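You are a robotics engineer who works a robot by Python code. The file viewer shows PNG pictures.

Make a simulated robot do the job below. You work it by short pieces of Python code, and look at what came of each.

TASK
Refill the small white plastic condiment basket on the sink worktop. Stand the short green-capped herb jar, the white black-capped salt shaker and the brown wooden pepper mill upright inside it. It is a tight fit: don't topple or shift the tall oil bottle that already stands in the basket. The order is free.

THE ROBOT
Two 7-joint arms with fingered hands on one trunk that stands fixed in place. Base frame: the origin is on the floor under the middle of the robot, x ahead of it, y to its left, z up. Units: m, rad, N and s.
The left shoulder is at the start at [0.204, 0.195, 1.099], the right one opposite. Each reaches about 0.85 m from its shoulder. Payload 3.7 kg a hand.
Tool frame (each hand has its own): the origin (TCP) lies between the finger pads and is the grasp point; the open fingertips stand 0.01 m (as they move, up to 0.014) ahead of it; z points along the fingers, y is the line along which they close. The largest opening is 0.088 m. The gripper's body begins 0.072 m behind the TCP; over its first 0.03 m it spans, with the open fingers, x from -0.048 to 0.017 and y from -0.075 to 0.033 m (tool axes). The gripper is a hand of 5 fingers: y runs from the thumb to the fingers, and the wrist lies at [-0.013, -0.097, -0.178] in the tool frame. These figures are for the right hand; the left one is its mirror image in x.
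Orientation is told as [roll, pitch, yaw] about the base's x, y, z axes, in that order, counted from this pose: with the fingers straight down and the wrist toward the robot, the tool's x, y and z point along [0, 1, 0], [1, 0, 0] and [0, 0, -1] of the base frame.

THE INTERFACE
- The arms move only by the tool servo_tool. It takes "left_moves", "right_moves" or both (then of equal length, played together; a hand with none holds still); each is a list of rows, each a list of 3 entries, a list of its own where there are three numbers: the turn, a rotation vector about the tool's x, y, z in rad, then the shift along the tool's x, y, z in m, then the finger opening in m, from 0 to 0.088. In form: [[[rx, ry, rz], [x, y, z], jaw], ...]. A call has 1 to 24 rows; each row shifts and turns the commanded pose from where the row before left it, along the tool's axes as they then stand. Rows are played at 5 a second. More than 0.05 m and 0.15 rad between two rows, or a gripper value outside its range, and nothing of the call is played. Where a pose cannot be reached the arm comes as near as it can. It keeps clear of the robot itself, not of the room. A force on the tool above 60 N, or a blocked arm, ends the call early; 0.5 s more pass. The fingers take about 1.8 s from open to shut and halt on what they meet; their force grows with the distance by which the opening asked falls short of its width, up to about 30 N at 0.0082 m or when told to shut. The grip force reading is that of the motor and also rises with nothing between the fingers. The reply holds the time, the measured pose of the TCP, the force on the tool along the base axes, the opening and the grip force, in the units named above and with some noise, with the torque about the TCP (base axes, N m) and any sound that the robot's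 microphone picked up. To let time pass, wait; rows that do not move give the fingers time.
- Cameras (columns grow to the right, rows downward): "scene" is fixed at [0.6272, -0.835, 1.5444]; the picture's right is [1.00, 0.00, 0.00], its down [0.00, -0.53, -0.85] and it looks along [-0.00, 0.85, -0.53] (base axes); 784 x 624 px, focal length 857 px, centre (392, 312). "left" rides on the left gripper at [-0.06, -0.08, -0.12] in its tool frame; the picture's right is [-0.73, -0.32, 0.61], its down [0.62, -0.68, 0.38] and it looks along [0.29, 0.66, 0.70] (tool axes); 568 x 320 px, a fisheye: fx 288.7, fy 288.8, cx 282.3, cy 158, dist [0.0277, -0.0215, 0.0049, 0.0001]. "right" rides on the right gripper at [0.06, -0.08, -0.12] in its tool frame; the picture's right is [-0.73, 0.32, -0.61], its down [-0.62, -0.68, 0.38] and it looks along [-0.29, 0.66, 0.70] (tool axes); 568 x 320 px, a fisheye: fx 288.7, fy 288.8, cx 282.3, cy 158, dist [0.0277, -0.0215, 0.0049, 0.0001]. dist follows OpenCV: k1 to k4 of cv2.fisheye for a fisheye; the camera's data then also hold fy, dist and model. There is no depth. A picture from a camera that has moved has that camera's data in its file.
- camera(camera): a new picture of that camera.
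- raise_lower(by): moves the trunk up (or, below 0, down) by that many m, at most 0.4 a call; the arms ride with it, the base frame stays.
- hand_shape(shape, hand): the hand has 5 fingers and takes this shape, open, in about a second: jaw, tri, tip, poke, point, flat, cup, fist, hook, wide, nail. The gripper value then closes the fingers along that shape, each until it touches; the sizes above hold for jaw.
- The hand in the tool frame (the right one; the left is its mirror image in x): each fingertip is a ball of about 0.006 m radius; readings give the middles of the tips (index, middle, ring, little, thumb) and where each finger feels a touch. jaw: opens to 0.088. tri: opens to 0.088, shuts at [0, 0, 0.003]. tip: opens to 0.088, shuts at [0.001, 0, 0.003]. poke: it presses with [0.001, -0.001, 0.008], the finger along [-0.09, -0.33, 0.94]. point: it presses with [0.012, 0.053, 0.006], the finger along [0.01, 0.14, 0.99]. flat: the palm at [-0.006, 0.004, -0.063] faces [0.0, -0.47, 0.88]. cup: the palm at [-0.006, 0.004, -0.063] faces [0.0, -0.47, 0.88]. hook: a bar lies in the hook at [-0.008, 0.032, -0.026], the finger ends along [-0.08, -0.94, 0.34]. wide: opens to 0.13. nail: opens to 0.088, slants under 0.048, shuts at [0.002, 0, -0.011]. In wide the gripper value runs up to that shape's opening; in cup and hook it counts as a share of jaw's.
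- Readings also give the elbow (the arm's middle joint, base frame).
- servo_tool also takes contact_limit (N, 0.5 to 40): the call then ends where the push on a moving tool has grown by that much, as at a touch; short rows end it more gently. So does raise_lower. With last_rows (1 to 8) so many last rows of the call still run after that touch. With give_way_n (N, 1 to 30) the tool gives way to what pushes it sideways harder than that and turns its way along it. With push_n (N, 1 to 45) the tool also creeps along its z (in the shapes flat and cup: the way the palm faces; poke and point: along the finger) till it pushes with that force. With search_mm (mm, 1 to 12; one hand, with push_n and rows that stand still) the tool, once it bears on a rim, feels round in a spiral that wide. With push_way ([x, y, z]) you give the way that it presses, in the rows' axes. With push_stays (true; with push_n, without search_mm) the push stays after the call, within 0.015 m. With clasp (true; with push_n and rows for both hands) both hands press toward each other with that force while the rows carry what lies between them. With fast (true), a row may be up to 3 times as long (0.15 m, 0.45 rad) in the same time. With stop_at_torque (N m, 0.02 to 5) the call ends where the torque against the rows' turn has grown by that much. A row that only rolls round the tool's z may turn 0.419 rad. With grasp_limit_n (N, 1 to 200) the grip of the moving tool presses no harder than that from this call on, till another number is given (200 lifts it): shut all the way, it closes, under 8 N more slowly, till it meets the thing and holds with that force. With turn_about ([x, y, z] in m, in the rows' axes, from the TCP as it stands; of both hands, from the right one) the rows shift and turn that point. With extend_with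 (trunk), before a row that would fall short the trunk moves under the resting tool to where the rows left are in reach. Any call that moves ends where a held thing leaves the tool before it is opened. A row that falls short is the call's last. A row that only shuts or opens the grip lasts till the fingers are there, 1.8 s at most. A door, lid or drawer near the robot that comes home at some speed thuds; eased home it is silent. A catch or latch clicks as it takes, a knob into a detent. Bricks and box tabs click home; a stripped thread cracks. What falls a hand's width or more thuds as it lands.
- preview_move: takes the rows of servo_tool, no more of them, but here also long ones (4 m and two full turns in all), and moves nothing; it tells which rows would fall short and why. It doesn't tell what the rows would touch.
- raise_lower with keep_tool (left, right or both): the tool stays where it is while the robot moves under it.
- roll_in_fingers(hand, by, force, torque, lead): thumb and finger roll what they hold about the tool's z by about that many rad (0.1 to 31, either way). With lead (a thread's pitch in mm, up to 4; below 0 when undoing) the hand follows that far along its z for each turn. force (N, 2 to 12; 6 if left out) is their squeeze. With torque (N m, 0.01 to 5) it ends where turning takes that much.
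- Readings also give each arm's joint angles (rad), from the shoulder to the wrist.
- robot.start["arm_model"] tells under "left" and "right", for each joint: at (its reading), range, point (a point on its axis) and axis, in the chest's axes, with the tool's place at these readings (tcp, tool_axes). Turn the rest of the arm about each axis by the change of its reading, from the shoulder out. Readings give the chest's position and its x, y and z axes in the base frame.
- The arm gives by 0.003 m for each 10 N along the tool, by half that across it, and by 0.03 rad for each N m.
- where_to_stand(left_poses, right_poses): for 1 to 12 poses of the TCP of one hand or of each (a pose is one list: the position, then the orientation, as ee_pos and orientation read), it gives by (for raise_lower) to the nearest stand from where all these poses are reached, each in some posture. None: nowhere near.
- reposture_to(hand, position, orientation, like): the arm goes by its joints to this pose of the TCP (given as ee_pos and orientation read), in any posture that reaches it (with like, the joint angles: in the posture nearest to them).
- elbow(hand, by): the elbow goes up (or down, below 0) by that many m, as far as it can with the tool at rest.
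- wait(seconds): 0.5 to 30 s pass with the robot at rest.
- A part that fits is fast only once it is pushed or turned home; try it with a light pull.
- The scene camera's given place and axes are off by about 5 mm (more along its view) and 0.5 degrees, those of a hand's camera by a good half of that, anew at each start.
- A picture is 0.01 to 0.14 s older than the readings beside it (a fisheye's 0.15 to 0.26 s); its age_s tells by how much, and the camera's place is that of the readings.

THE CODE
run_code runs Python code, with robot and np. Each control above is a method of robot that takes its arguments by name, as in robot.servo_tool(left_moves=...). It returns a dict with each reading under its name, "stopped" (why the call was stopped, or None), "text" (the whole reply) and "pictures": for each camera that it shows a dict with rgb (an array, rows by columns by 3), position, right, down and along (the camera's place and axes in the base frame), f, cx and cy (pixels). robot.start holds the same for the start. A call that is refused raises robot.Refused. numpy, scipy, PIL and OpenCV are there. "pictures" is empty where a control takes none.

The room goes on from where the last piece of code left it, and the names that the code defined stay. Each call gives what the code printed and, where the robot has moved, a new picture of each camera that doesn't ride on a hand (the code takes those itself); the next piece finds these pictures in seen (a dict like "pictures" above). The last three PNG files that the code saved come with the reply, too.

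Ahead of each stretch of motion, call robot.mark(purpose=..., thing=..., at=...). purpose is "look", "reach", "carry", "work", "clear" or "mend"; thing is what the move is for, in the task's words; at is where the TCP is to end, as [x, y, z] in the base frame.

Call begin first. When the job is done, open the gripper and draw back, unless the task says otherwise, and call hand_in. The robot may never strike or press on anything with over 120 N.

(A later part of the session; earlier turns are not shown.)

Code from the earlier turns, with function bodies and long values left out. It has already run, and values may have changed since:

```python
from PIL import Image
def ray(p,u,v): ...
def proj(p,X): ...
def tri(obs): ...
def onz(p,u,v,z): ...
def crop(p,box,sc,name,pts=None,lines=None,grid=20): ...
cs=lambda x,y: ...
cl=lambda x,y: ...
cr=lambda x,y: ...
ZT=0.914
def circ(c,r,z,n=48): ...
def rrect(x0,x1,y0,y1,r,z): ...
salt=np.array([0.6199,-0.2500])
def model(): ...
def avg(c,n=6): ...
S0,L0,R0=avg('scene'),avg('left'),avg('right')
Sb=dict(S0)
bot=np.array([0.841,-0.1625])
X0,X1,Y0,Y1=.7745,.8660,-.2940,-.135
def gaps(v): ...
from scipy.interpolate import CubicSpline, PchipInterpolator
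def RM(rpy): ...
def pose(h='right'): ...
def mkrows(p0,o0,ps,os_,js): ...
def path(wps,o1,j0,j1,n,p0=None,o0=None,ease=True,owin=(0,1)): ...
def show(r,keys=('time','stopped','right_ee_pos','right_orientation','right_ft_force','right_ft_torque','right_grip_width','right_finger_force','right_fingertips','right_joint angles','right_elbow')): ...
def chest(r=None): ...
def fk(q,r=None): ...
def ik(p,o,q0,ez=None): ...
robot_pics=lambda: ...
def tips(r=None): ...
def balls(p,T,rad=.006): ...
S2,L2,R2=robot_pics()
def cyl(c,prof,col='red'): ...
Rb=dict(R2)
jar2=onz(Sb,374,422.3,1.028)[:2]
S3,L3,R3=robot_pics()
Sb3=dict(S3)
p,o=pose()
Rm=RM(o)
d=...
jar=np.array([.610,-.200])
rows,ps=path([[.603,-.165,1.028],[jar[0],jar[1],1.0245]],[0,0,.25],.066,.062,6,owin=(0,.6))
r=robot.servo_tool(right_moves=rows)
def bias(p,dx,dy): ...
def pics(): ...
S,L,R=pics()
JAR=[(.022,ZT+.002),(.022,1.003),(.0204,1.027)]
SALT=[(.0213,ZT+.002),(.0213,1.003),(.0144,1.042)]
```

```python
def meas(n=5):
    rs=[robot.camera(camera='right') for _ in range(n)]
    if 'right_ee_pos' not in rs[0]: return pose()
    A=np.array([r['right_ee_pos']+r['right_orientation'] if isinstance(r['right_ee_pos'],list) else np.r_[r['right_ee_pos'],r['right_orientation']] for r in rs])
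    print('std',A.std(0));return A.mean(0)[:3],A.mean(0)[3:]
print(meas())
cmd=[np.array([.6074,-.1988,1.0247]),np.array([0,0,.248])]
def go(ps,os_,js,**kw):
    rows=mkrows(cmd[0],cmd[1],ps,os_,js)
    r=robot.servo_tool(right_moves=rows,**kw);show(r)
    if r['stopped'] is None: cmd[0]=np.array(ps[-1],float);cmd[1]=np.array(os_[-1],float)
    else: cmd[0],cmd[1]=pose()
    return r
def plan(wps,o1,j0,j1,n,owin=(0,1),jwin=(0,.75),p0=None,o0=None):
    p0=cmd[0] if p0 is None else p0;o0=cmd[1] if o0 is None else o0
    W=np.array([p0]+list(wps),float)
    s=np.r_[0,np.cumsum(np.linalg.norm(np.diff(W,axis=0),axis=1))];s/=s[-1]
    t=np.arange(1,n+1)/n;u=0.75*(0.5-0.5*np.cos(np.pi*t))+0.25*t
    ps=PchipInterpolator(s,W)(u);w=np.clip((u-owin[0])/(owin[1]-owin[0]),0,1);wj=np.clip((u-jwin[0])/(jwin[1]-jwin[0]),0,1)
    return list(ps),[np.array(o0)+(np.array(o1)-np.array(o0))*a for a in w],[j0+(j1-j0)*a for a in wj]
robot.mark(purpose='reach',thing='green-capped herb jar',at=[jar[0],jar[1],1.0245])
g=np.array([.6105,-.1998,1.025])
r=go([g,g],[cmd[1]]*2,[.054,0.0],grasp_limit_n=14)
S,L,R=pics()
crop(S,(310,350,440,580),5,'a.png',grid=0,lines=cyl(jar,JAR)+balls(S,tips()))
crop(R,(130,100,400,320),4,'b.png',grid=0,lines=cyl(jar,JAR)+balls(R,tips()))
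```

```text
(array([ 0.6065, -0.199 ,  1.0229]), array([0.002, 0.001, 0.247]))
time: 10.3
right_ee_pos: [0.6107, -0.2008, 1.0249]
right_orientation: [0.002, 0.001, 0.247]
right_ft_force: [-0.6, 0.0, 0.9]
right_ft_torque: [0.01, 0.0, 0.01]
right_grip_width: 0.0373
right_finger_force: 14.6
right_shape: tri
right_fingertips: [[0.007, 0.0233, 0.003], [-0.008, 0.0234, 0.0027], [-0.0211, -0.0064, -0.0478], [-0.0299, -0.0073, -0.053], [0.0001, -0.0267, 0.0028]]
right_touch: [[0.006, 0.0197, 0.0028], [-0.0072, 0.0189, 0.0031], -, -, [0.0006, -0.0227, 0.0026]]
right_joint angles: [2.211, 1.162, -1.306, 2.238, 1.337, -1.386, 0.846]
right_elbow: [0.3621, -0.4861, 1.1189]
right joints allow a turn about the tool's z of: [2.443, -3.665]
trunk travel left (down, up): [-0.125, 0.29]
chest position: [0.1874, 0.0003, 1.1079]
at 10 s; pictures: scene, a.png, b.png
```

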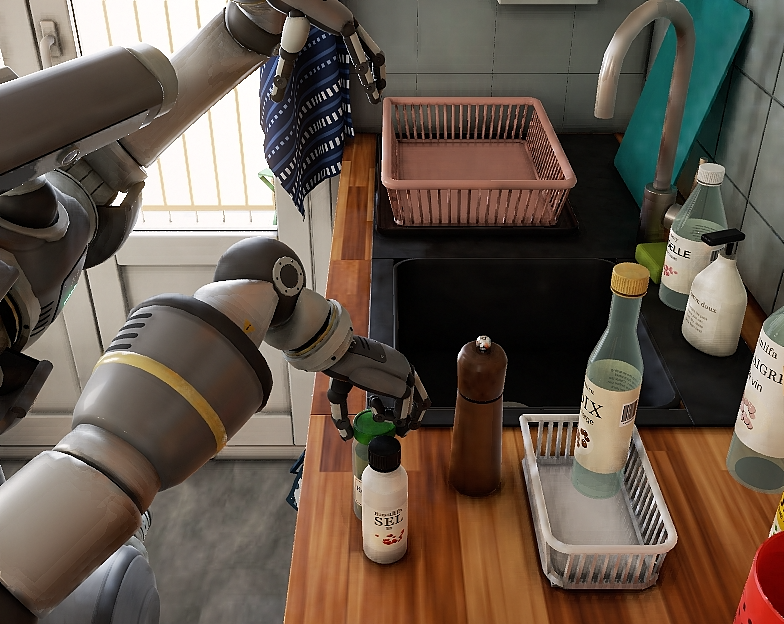

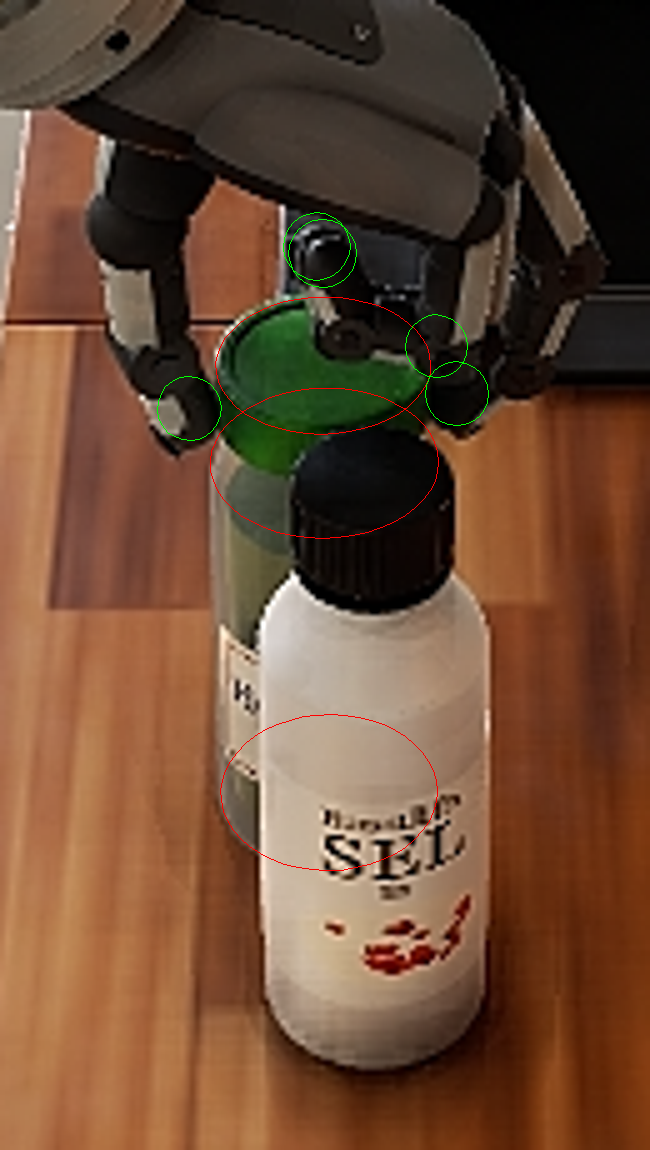

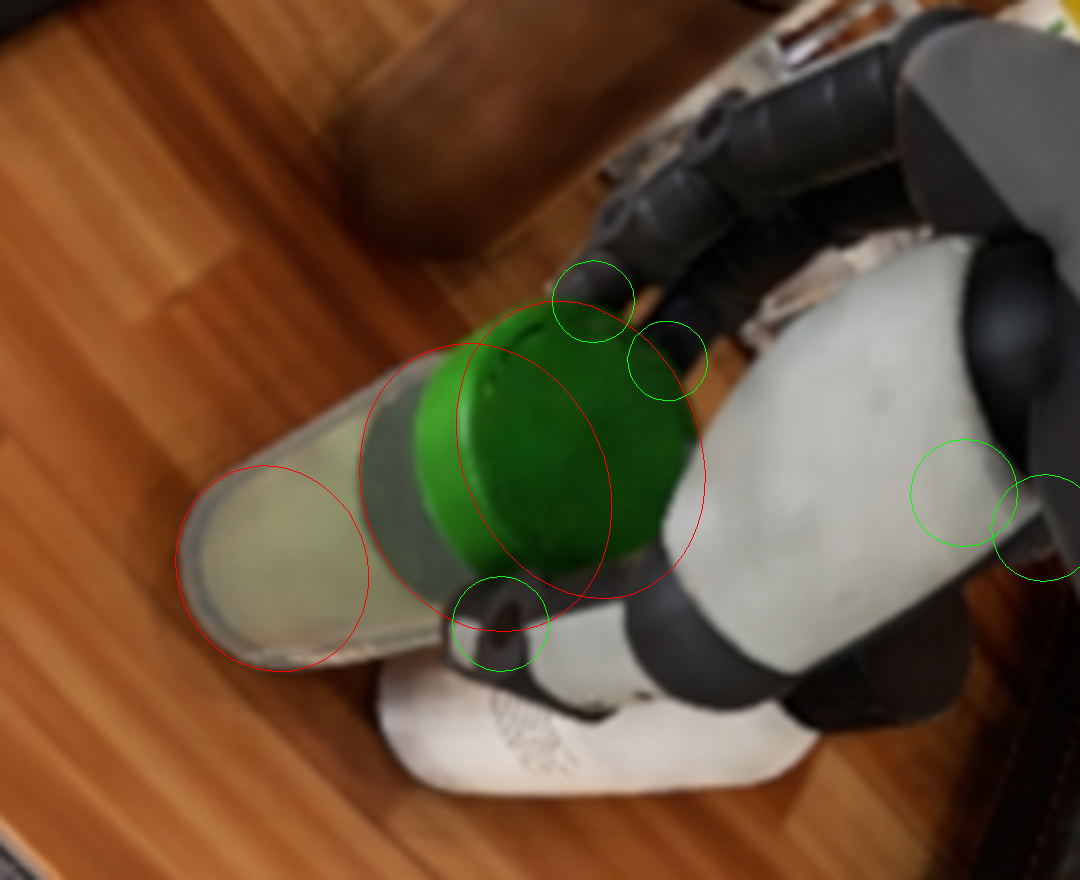

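```python
JT=np.array([.7990,-.2695])
robot.mark(purpose='carry',thing='green-capped herb jar',at=[JT[0],JT[1],1.028])
ps,os_,js=plan([[.6105,-.1995,1.08],[.612,-.1995,1.13],[.645,-.212,1.170],[.71,-.248,1.170],[.78,-.267,1.14],[JT[0]+.001,JT[1],1.10]],[0,0,.25],0,0,16)
print(np.round(ps,3))
r=go(ps,os_,js)
S,L,R=pics()
def held(prof,zb,off=(0,0),tilt=(0,0),col='red'):
    # profile given as (r, height above the bottom); zb = tool z of the bottom
    p,o=pose();Rm=RM(o);out=[]
    for rr,h in prof:
        zt=zb-h;c=circ((off[0]+tilt[0]*zt,off[1]+tilt[1]*zt),rr,zt);out.append((p+c@Rm.T,col))
    return out
JARh=[(.022,.002),(.022,.089),(.0204,.113)]
BASK=[(rrect(.7645,.8775,-.305,-.122,.018,.971),'lime'),(rrect(X0,X1,Y0,Y1,.011,.917),'yellow')]
ls=held(JARh,.111,(0,-.001))+BASK+[(circ(JT,.022,.917),'cyan')]
crop(S,(480,330,700,610),4.5,'a.png',grid=0,lines=ls)
crop(L,(380,0,530,130),8,'b.png',grid=0,lines=ls)
crop(R,(100,60,400,320),4,'c.png',grid=0,lines=ls)
```

```text
[[ 0.61  -0.2    1.033]
 [ 0.61  -0.2    1.046]
 [ 0.61  -0.2    1.064]
 [ 0.611 -0.2    1.086]
 [ 0.611 -0.2    1.113]
 [ 0.615 -0.2    1.14 ]
 [ 0.636 -0.208  1.167]
 [ 0.66  -0.22   1.17 ]
 [ 0.689 -0.238  1.17 ]
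 [ 0.717 -0.25   1.17 ]
 [ 0.745 -0.259  1.162]
 [ 0.768 -0.265  1.149]
 [ 0.783 -0.267  1.137]
 [ 0.792 -0.269  1.122]
 [ 0.797 -0.269  1.109]
 [ 0.8   -0.27   1.1  ]]
time: 14.0
right_ee_pos: [0.8009, -0.272, 1.0998]
right_orientation: [0.002, 0.001, 0.247]
right_ft_force: [0.1, 0.4, -1.8]
right_ft_torque: [0.01, -0.01, 0.01]
right_grip_width: 0.0337
right_finger_force: 13.7
right_shape: tri
right_fingertips: [[0.0076, 0.0229, 0.0038], [-0.0069, 0.0225, 0.0038], [-0.0212, -0.0038, -0.0551], [-0.0312, -0.0039, -0.06], [0.0002, -0.0269, 0.0031]]
right_touch: [[0.0065, 0.0191, 0.0037], [-0.0074, 0.0187, 0.004], -, -, [0.0003, -0.0233, 0.0023]]
right_joint angles: [2.29, 0.803, -1.281, 1.283, 1.419, -1.372, 0.23]
right_elbow: [0.4494, -0.4157, 1.1486]
right joints allow a turn about the tool's z of: [2.094, -1.047]
trunk travel left (down, up): [-0.125, 0.29]
chest position: [0.1871, -0.0001, 1.1089]
at 14 s; pictures: scene, a.png, b.png, c.png
```

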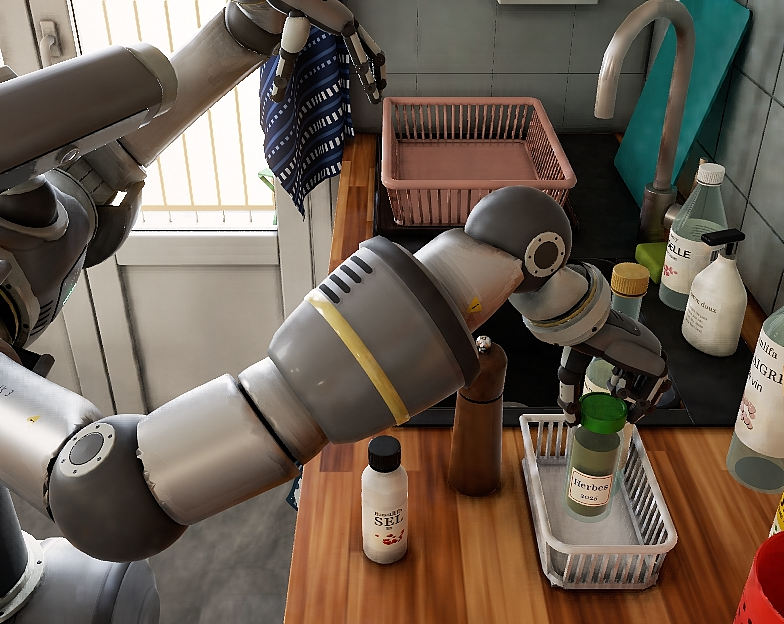

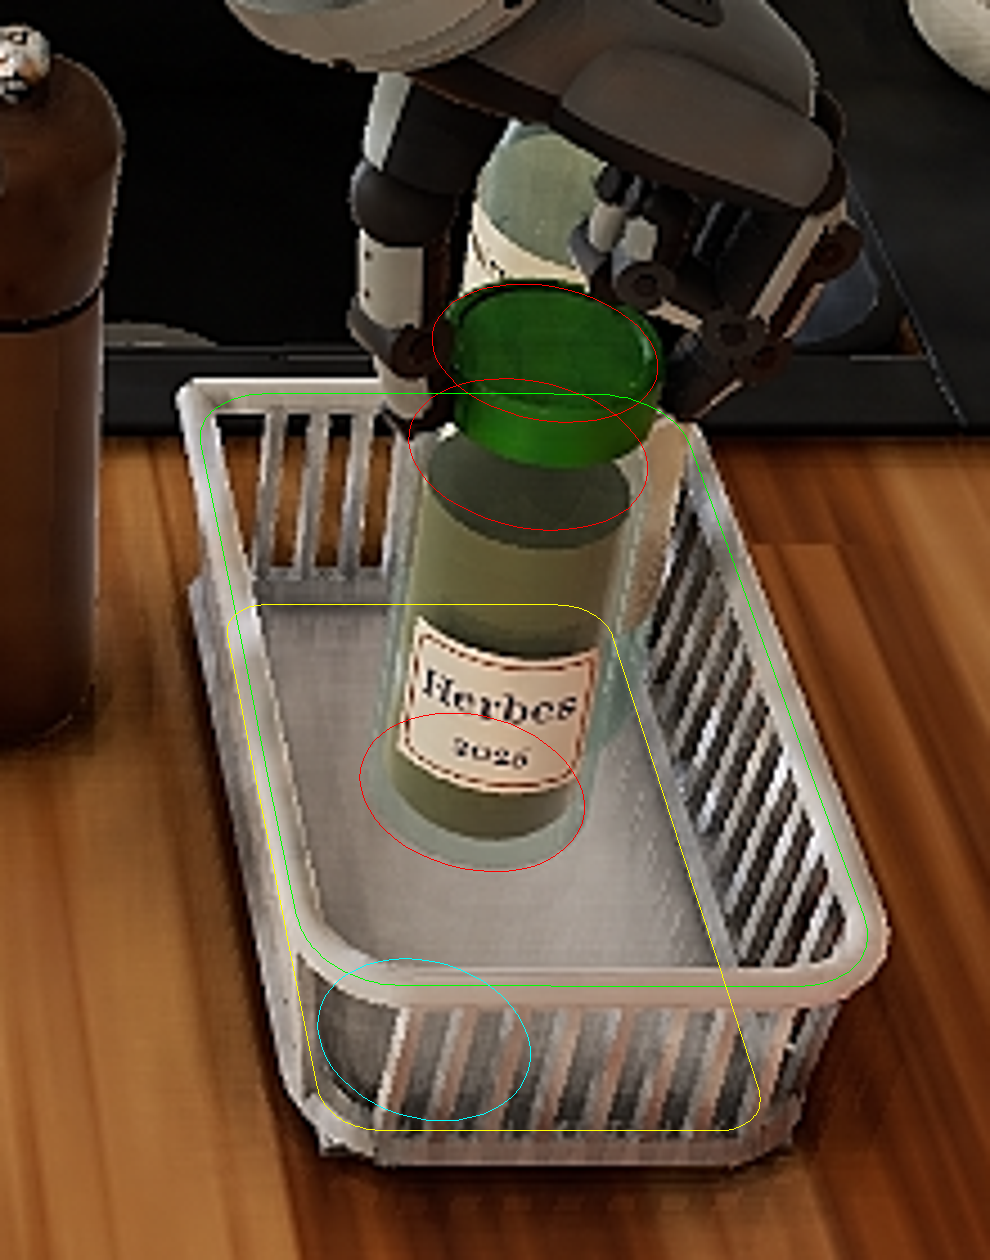

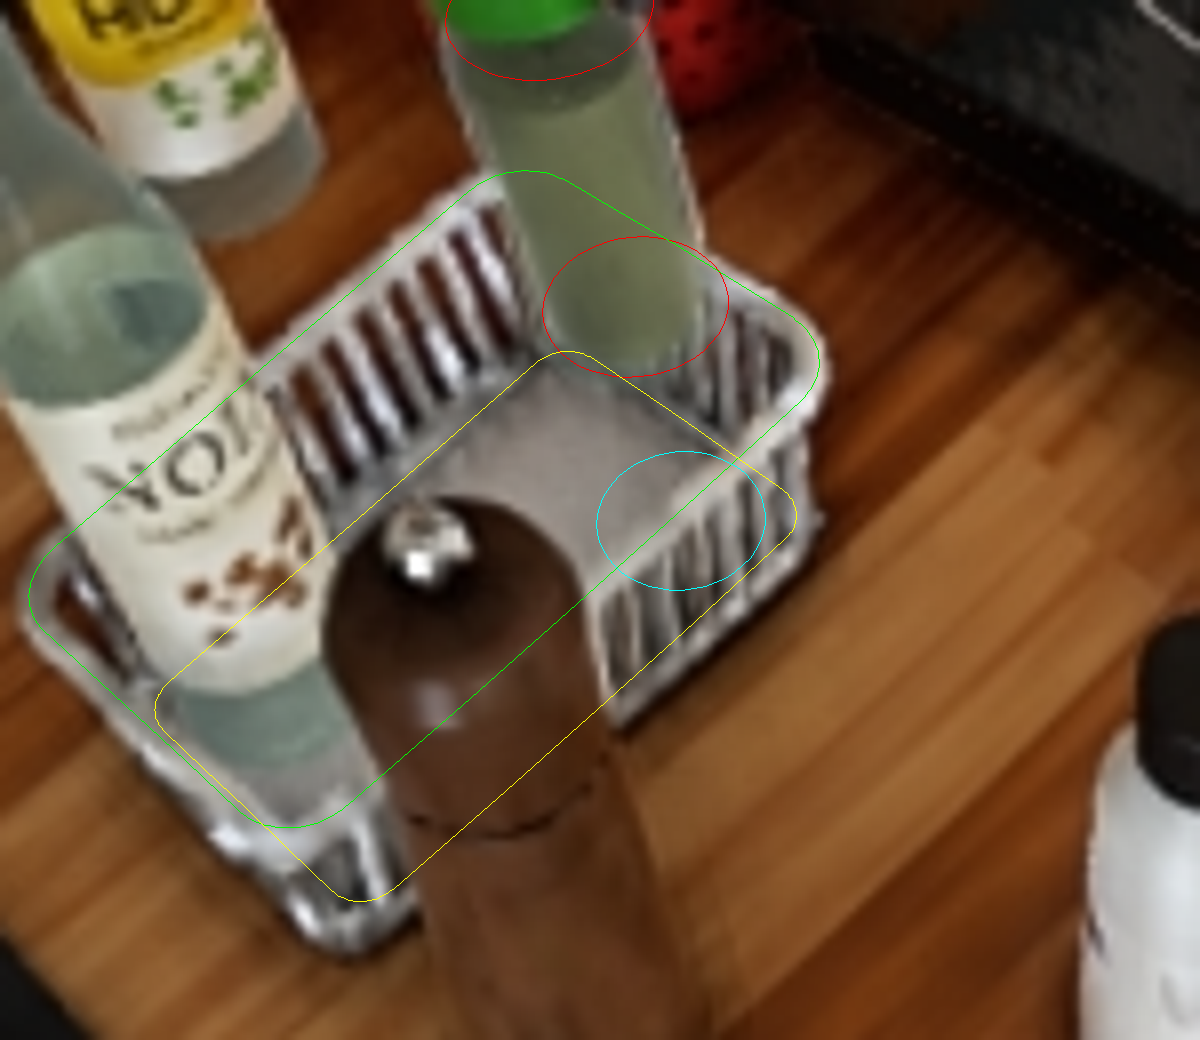

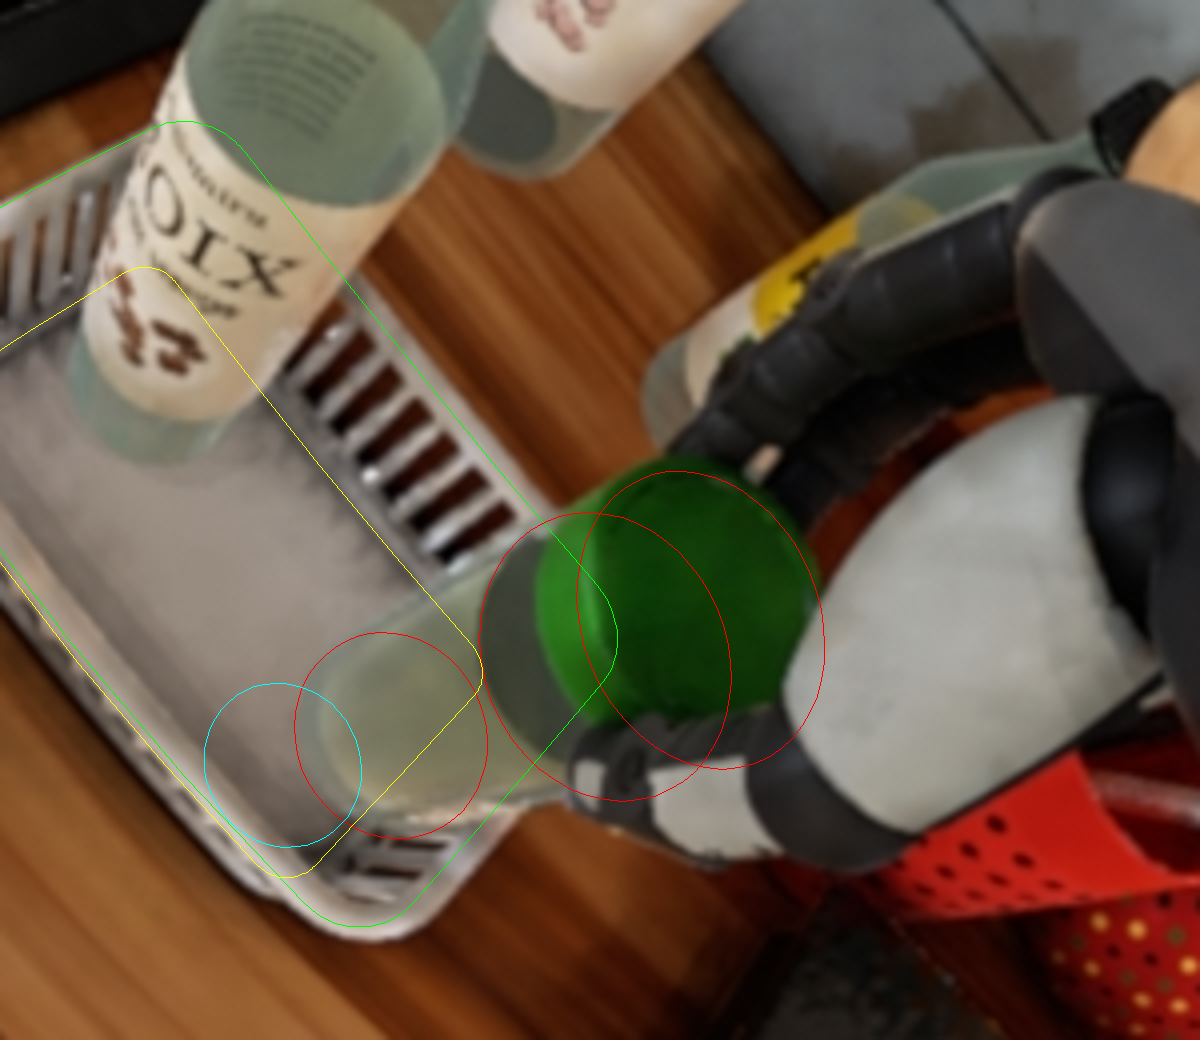

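```python
c=np.array([.7976,-.2686])
ps,os_,js=plan([[c[0]+.0005,c[1],1.07],[c[0],c[1],1.042]],[0,0,.25],0,0,5)
r=go(ps,os_,js)
if r['stopped'] is None:
    r=go([[c[0],c[1],z] for z in (1.037,1.033,1.030,1.028,1.026,1.024,1.022)],[[0,0,.25]]*7,[0]*7,contact_limit=2.5)
S,L,R=pics()
BOT=[(.0265,.918),(.0265,1.055),(.0165,1.17)]
ls=cyl(JT,[(.022,.919),(.022,1.006),(.0204,1.030)],'cyan')+BASK+cyl(bot,BOT,'blue')
crop(S,(480,380,700,610),5,'a.png',grid=0,lines=ls)
crop(L,(380,0,530,130),8,'b.png',grid=0,lines=ls)
crop(R,(60,40,400,320),3.5,'c.png',grid=0,lines=ls)
```

```text
time: 15.4
right_ee_pos: [0.7982, -0.2687, 1.0415]
right_orientation: [0.002, 0.001, 0.247]
right_ft_force: [-0.4, -0.5, -1.9]
right_ft_torque: [-0.04, -0.02, 0.0]
right_grip_width: 0.0337
right_finger_force: 13.3
right_shape: tri
right_fingertips: [[0.0076, 0.0229, 0.0038], [-0.0069, 0.0225, 0.0038], [-0.0212, -0.0038, -0.0551], [-0.0312, -0.0039, -0.06], [0.0002, -0.0269, 0.0031]]
right_touch: [[0.0069, 0.0193, 0.0037], [-0.0075, 0.0183, 0.0041], -, -, [0.0, -0.0227, 0.0027]]
right_joint angles: [2.201, 0.866, -1.319, 1.4, 1.388, -1.265, 0.291]
right_elbow: [0.4398, -0.4317, 1.1262]
right joints allow a turn about the tool's z of: [2.269, -1.222]
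trunk travel left (down, up): [-0.125, 0.29]
chest position: [0.1873, -0.0002, 1.1087]
time: 17.0
right_ee_pos: [0.7971, -0.2681, 1.0292]
right_orientation: [0.002, 0.001, 0.247]
right_ft_force: [1.0, 0.2, -1.4]
right_ft_torque: [0.04, -0.01, 0.01]
right_grip_width: 0.0336
right_finger_force: 13.8
right_shape: tri
right_fingertips: [[0.0077, 0.0219, 0.0041], [-0.0069, 0.0225, 0.0038], [-0.0212, -0.0038, -0.0551], [-0.0312, -0.0039, -0.06], [0.0007, -0.0273, 0.0027]]
right_touch: [[0.0071, 0.0186, 0.0045], [-0.0074, 0.0195, 0.0043], -, -, [-0.0006, -0.0236, 0.003]]
right_joint angles: [2.173, 0.874, -1.318, 1.415, 1.374, -1.246, 0.298]
right_elbow: [0.4386, -0.4316, 1.118]
right joints allow a turn about the tool's z of: [2.269, -1.222]
trunk travel left (down, up): [-0.125, 0.29]
chest position: [0.1871, -0.0001, 1.1087]
stopped in row 6 (right hand): the force on the tool changed by as much as was asked; the commanded pose now lies on the row's line, as far along as the tool got
at 17 s; pictures: scene, a.png, b.png, c.png
```

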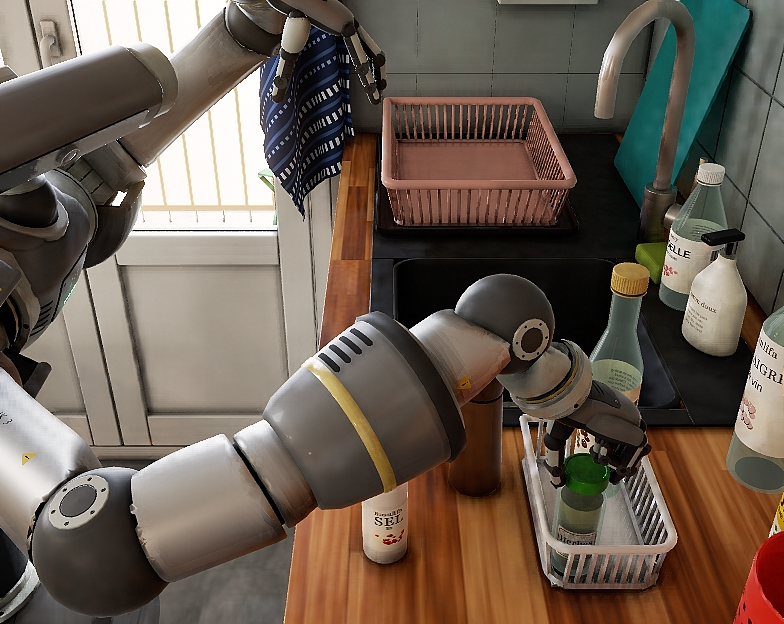

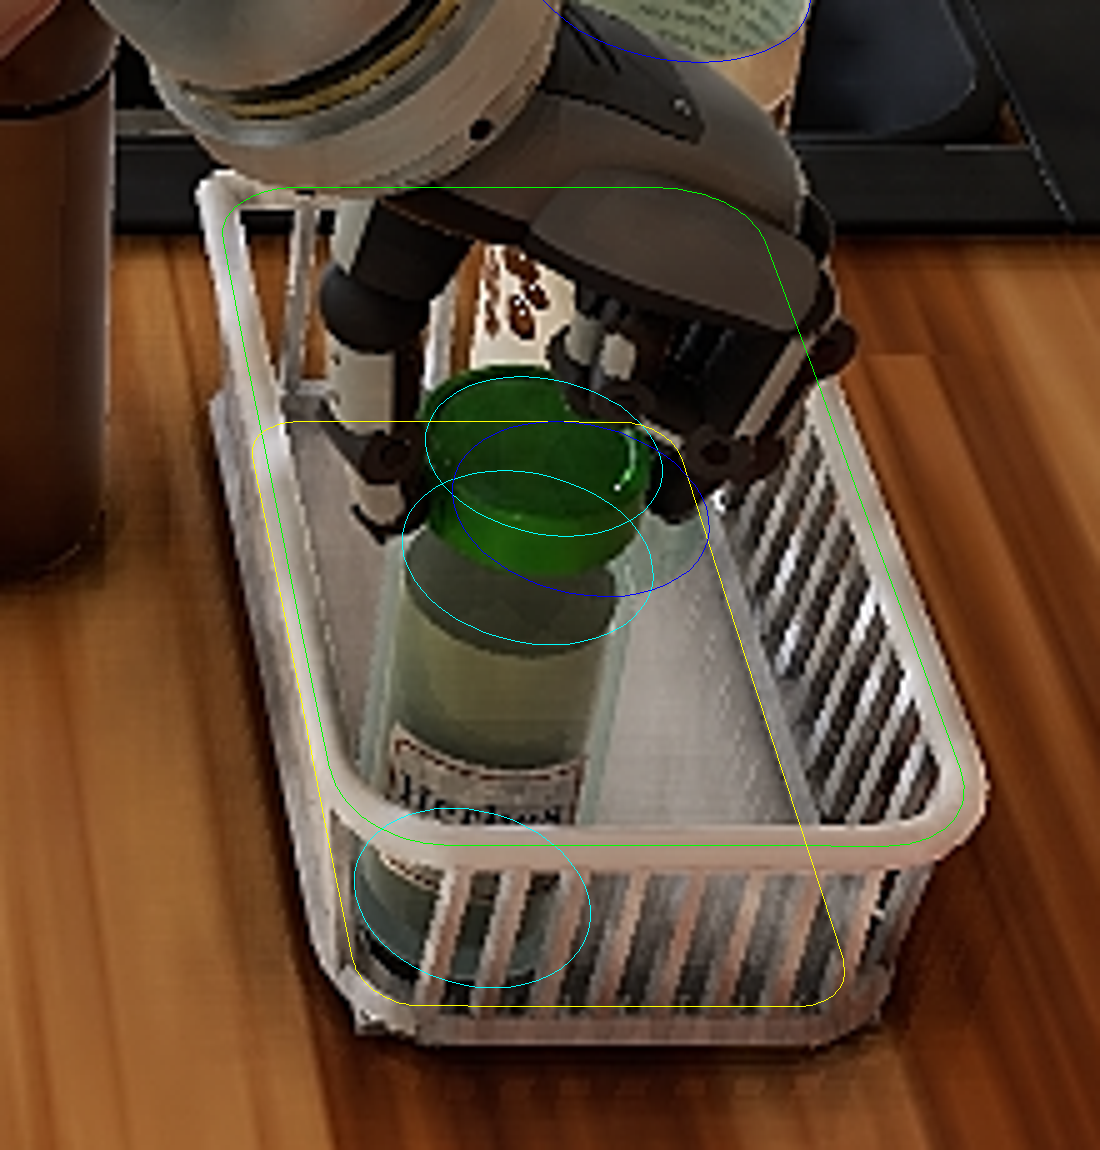

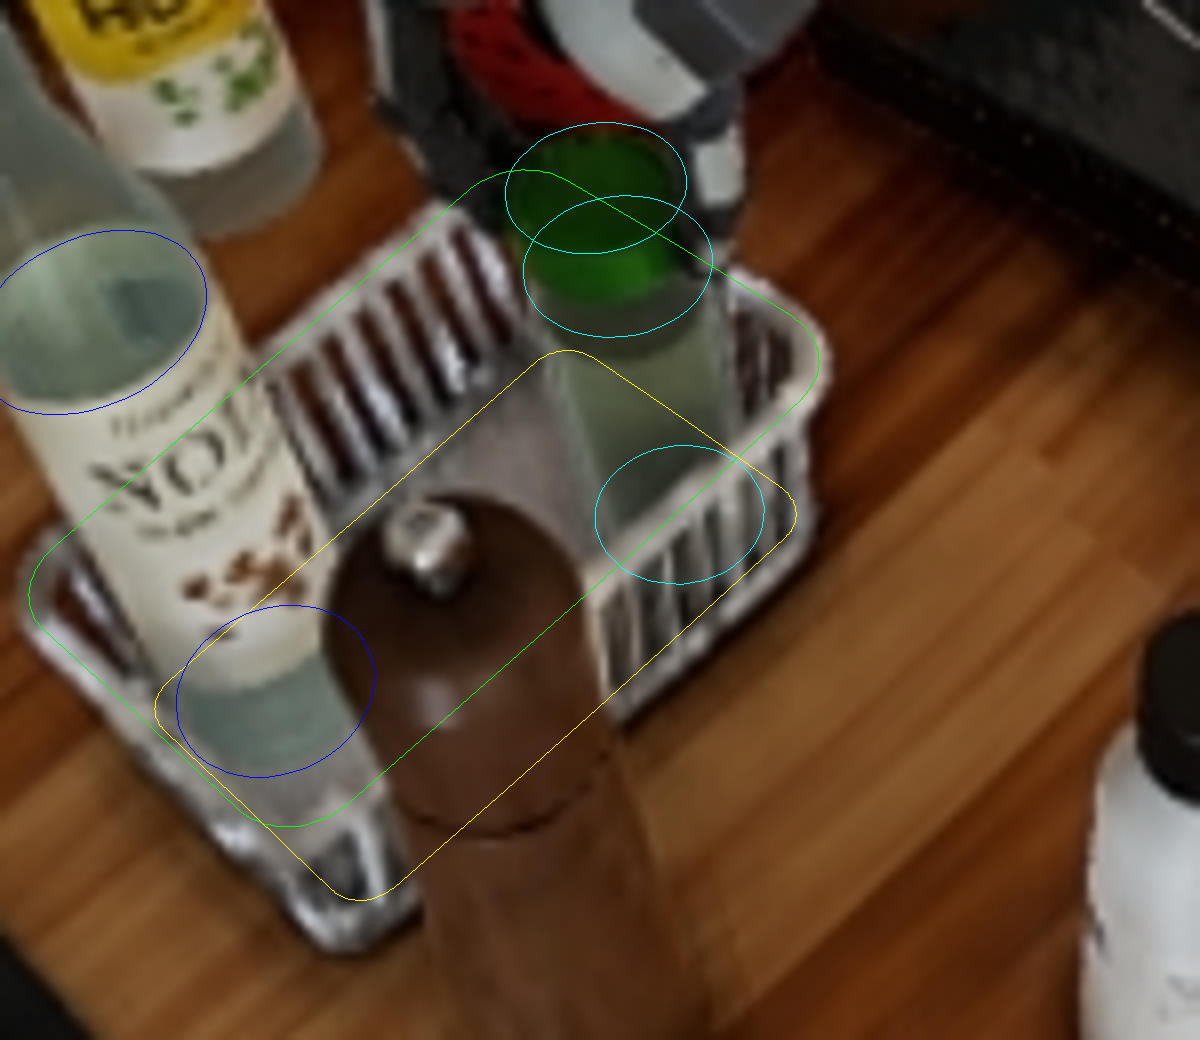

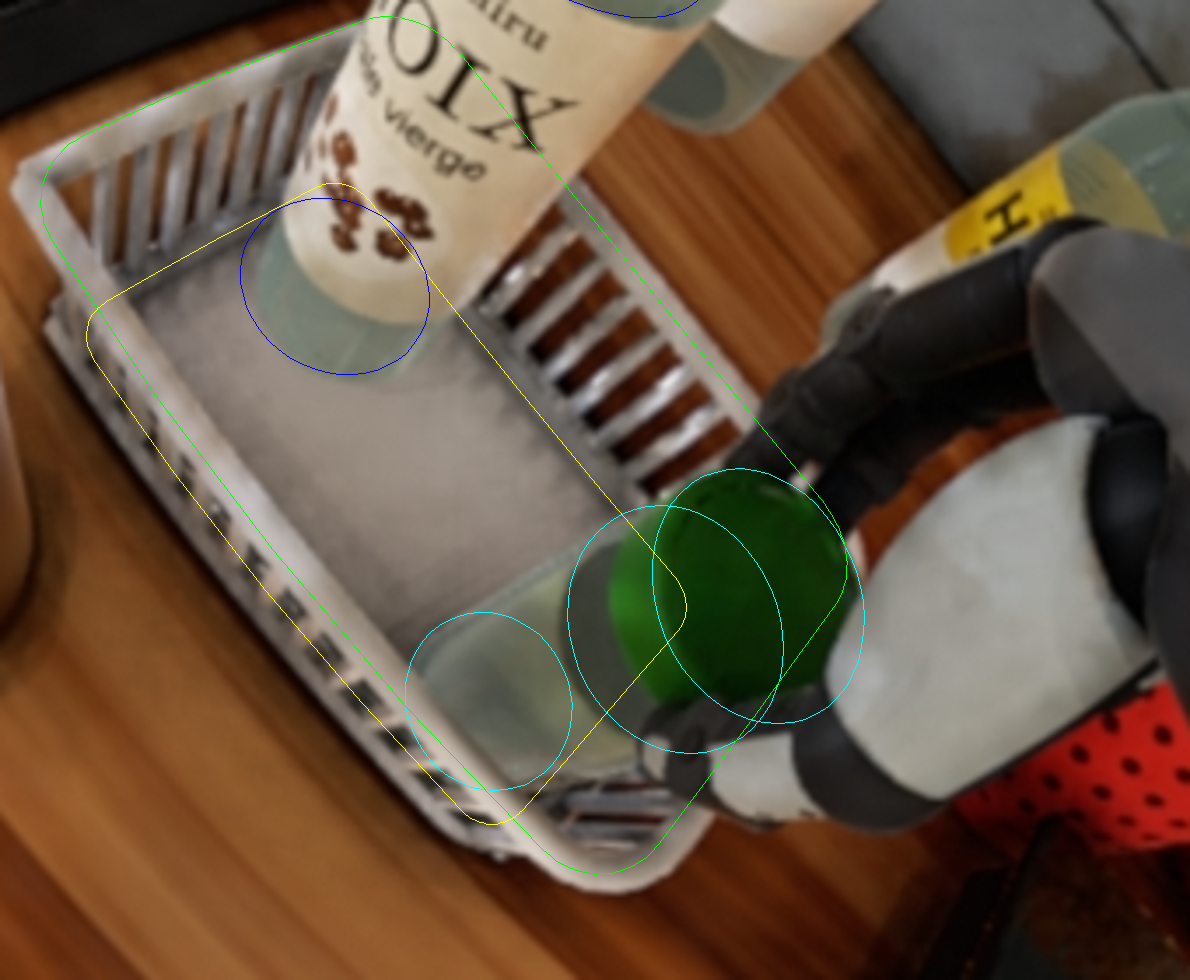

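```python
cmd[0]=np.array([c[0],c[1],1.029]);cmd[1]=np.array([0,0,.25])
robot.mark(purpose='clear',thing='green-capped herb jar',at=[c[0],c[1],1.07])
r=go([[c[0],c[1],1.028]]*2,[[0,0,.25]]*2,[.044,.056])
salt=np.array([.6198,-.2508])
robot.mark(purpose='reach',thing='white black-capped salt shaker',at=[salt[0],salt[1],1.037])
ps,os_,js=plan([[c[0],c[1],1.06],[.775,-.267,1.09],[.70,-.258,1.10],[.635,-.252,1.088],[salt[0],salt[1],1.072]],[0,0,.15],.056,.056,11,owin=(.2,.9))
r=go(ps,os_,js)
S,L,R=pics()
ls=cyl(JT,[(.022,.919),(.022,1.006),(.0204,1.030)],'cyan')+BASK+cyl(bot,BOT,'blue')+cyl(salt,SALT)
crop(S,(330,330,700,610),3.8,'a.png',grid=0,lines=ls)
crop(L,(380,0,568,150),7,'b.png',grid=0,lines=ls)
crop(R,(60,40,400,320),3.5,'c.png',grid=0,lines=ls)
```

```text
time: 19.1
right_ee_pos: [0.7972, -0.2683, 1.0277]
right_orientation: [0.002, 0.001, 0.247]
right_ft_force: [0.1, 0.3, 0.1]
right_ft_torque: [0.02, 0.01, 0.0]
right_grip_width: 0.0564
right_finger_force: 0.0
right_shape: tri
right_fingertips: [[0.0068, 0.0336, 0.004], [-0.0061, 0.0331, 0.004], [-0.0211, -0.0057, -0.0472], [-0.0307, -0.0064, -0.0536], [-0.0002, -0.035, 0.0035]]
right_joint angles: [2.171, 0.874, -1.318, 1.415, 1.374, -1.243, 0.298]
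right_elbow: [0.4386, -0.4316, 1.118]
right joints allow a turn about the tool's z of: [2.269, -1.222]
trunk travel left (down, up): [-0.125, 0.29]
chest position: [0.187, -0.0001, 1.1088]
time: 21.8
right_ee_pos: [0.6179, -0.2511, 1.0732]
right_orientation: [0.0, 0.007, 0.151]
right_ft_force: [0.2, -0.7, 0.3]
right_ft_torque: [0.03, -0.02, 0.0]
right_grip_width: 0.0564
right_finger_force: 0.0
right_shape: tri
right_fingertips: [[0.0068, 0.0336, 0.004], [-0.0061, 0.0331, 0.004], [-0.0211, -0.0057, -0.0472], [-0.0304, -0.0068, -0.0516], [-0.0002, -0.035, 0.0035]]
right_joint angles: [2.3, 1.216, -1.257, 2.129, 1.431, -1.482, 0.766]
right_elbow: [0.3414, -0.4997, 1.1319]
right joints allow a turn about the tool's z of: [2.443, -3.316]
trunk travel left (down, up): [-0.125, 0.29]
chest position: [0.1883, -0.0004, 1.1087]
at 22 s; pictures: scene, a.png, b.png, c.png
```

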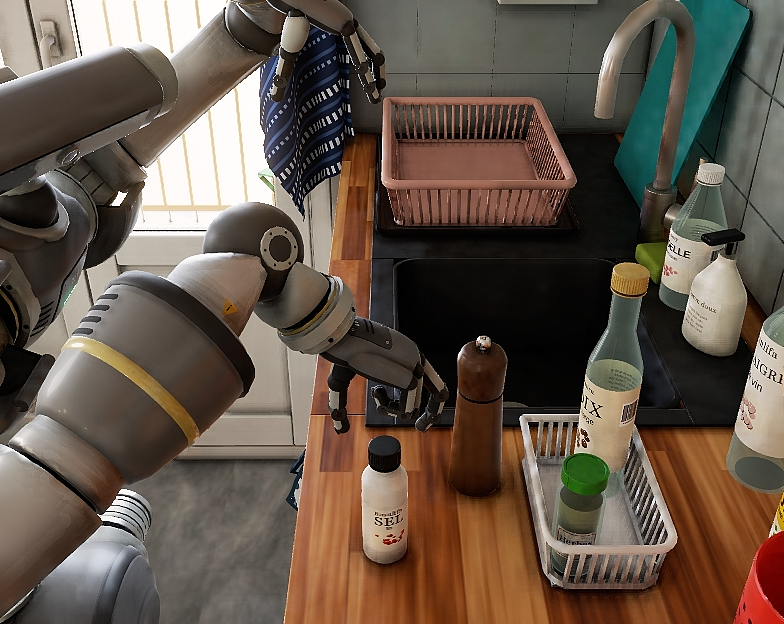

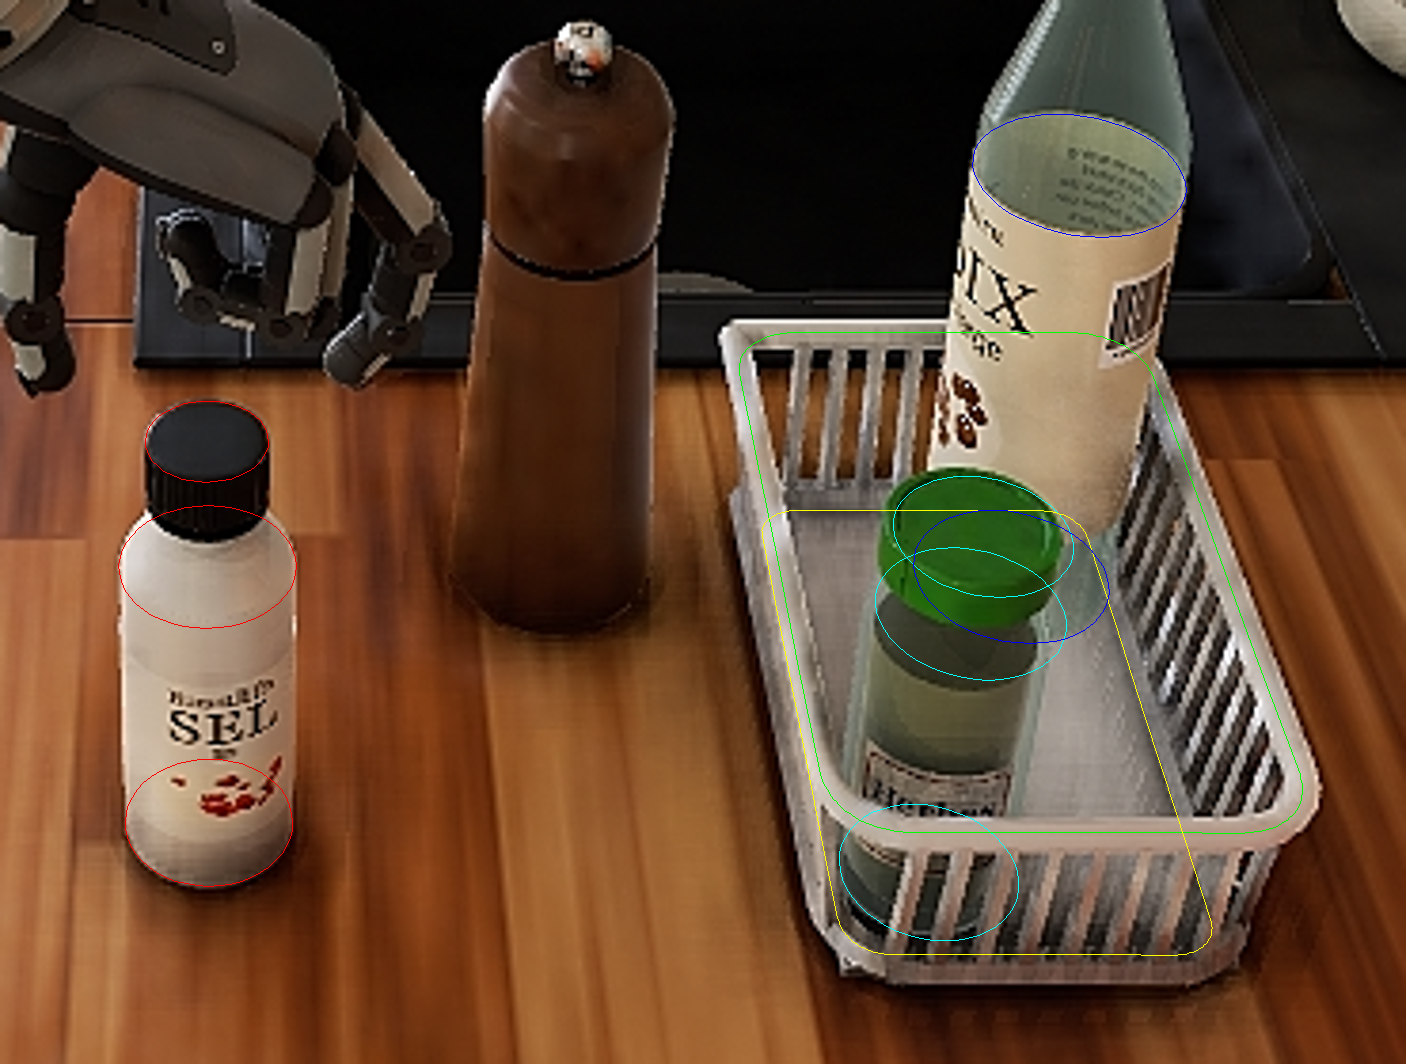

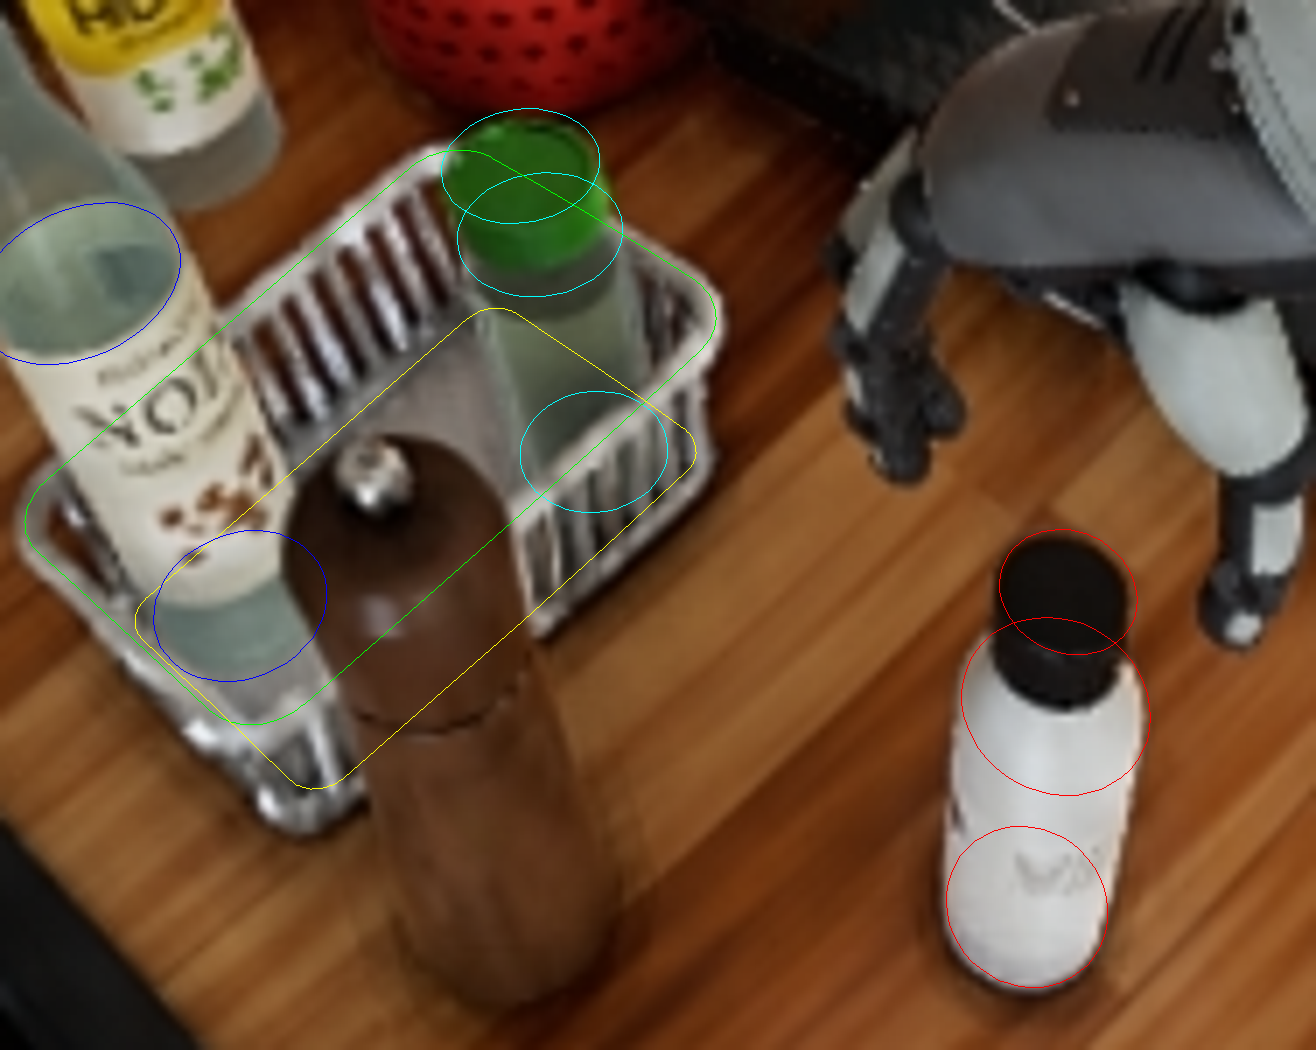

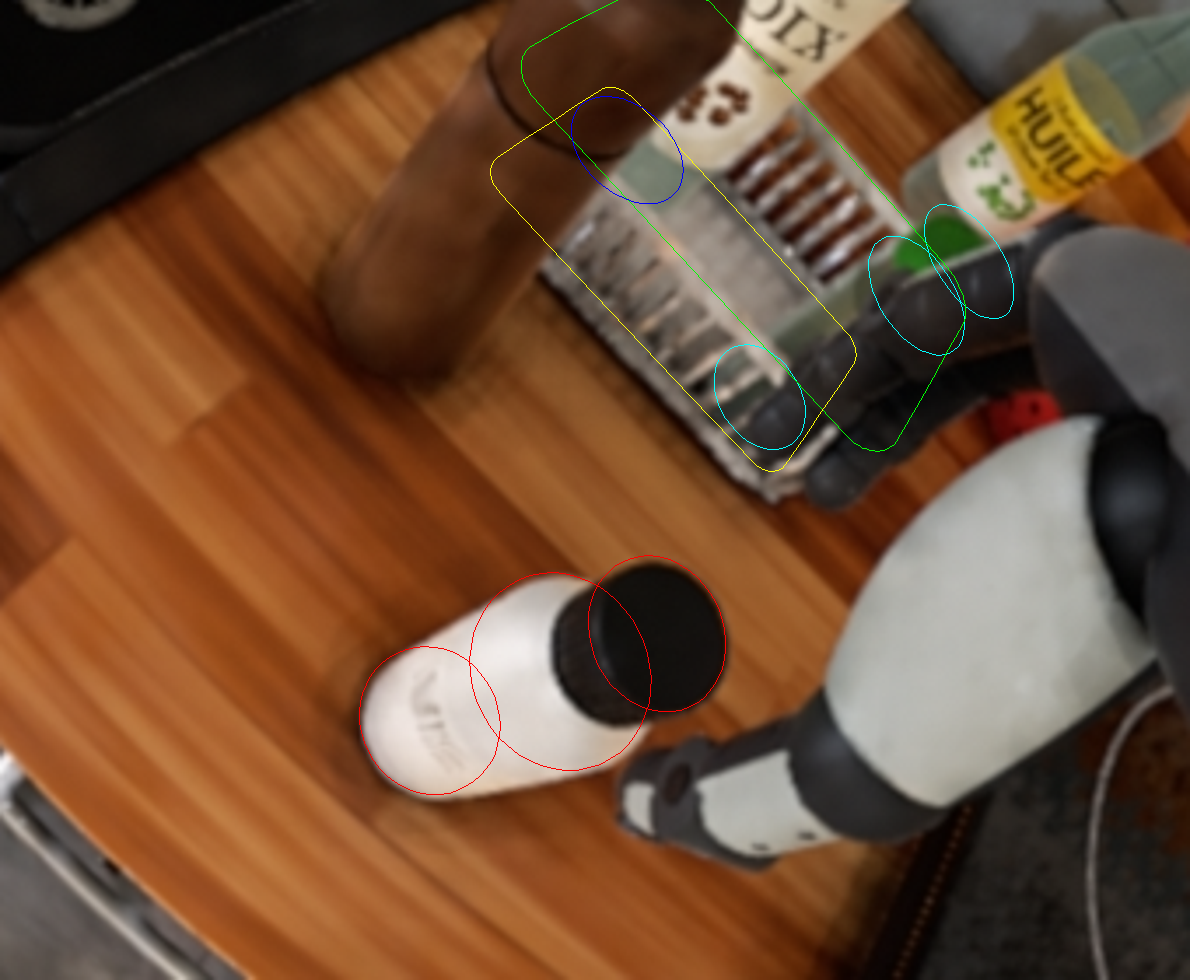

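```python
ps,os_,js=plan([[salt[0]+.0008,salt[1]+.0005,1.0385]],[0,0,.15],.056,.044,4)
r=go(ps,os_,js)
S,L,R=pics()
crop(S,(310,380,460,580),5,'a.png',grid=0,lines=cyl(salt,SALT)+balls(S,tips()))
crop(R,(130,100,400,320),4,'b.png',grid=0,lines=cyl(salt,SALT)+balls(R,tips()))
```

```text
time: 23.1
right_ee_pos: [0.6194, -0.2516, 1.0412]
right_orientation: [0.001, 0.007, 0.151]
right_ft_force: [0.1, 0.4, 0.1]
right_ft_torque: [0.0, 0.0, -0.01]
right_grip_width: 0.0427
right_finger_force: 0.0
right_shape: tri
right_fingertips: [[0.0063, 0.0279, 0.0037], [-0.0067, 0.0268, 0.003], [-0.0212, -0.0062, -0.0455], [-0.0304, -0.0068, -0.051], [0.0004, -0.0285, 0.0029]]
right_joint angles: [2.227, 1.246, -1.281, 2.166, 1.368, -1.414, 0.778]
right_elbow: [0.3376, -0.5011, 1.1218]
right joints allow a turn about the tool's z of: [2.443, -3.491]
trunk travel left (down, up): [-0.125, 0.29]
chest position: [0.1884, -0.0004, 1.1087]
at 23 s; pictures: scene, a.png, b.png
```

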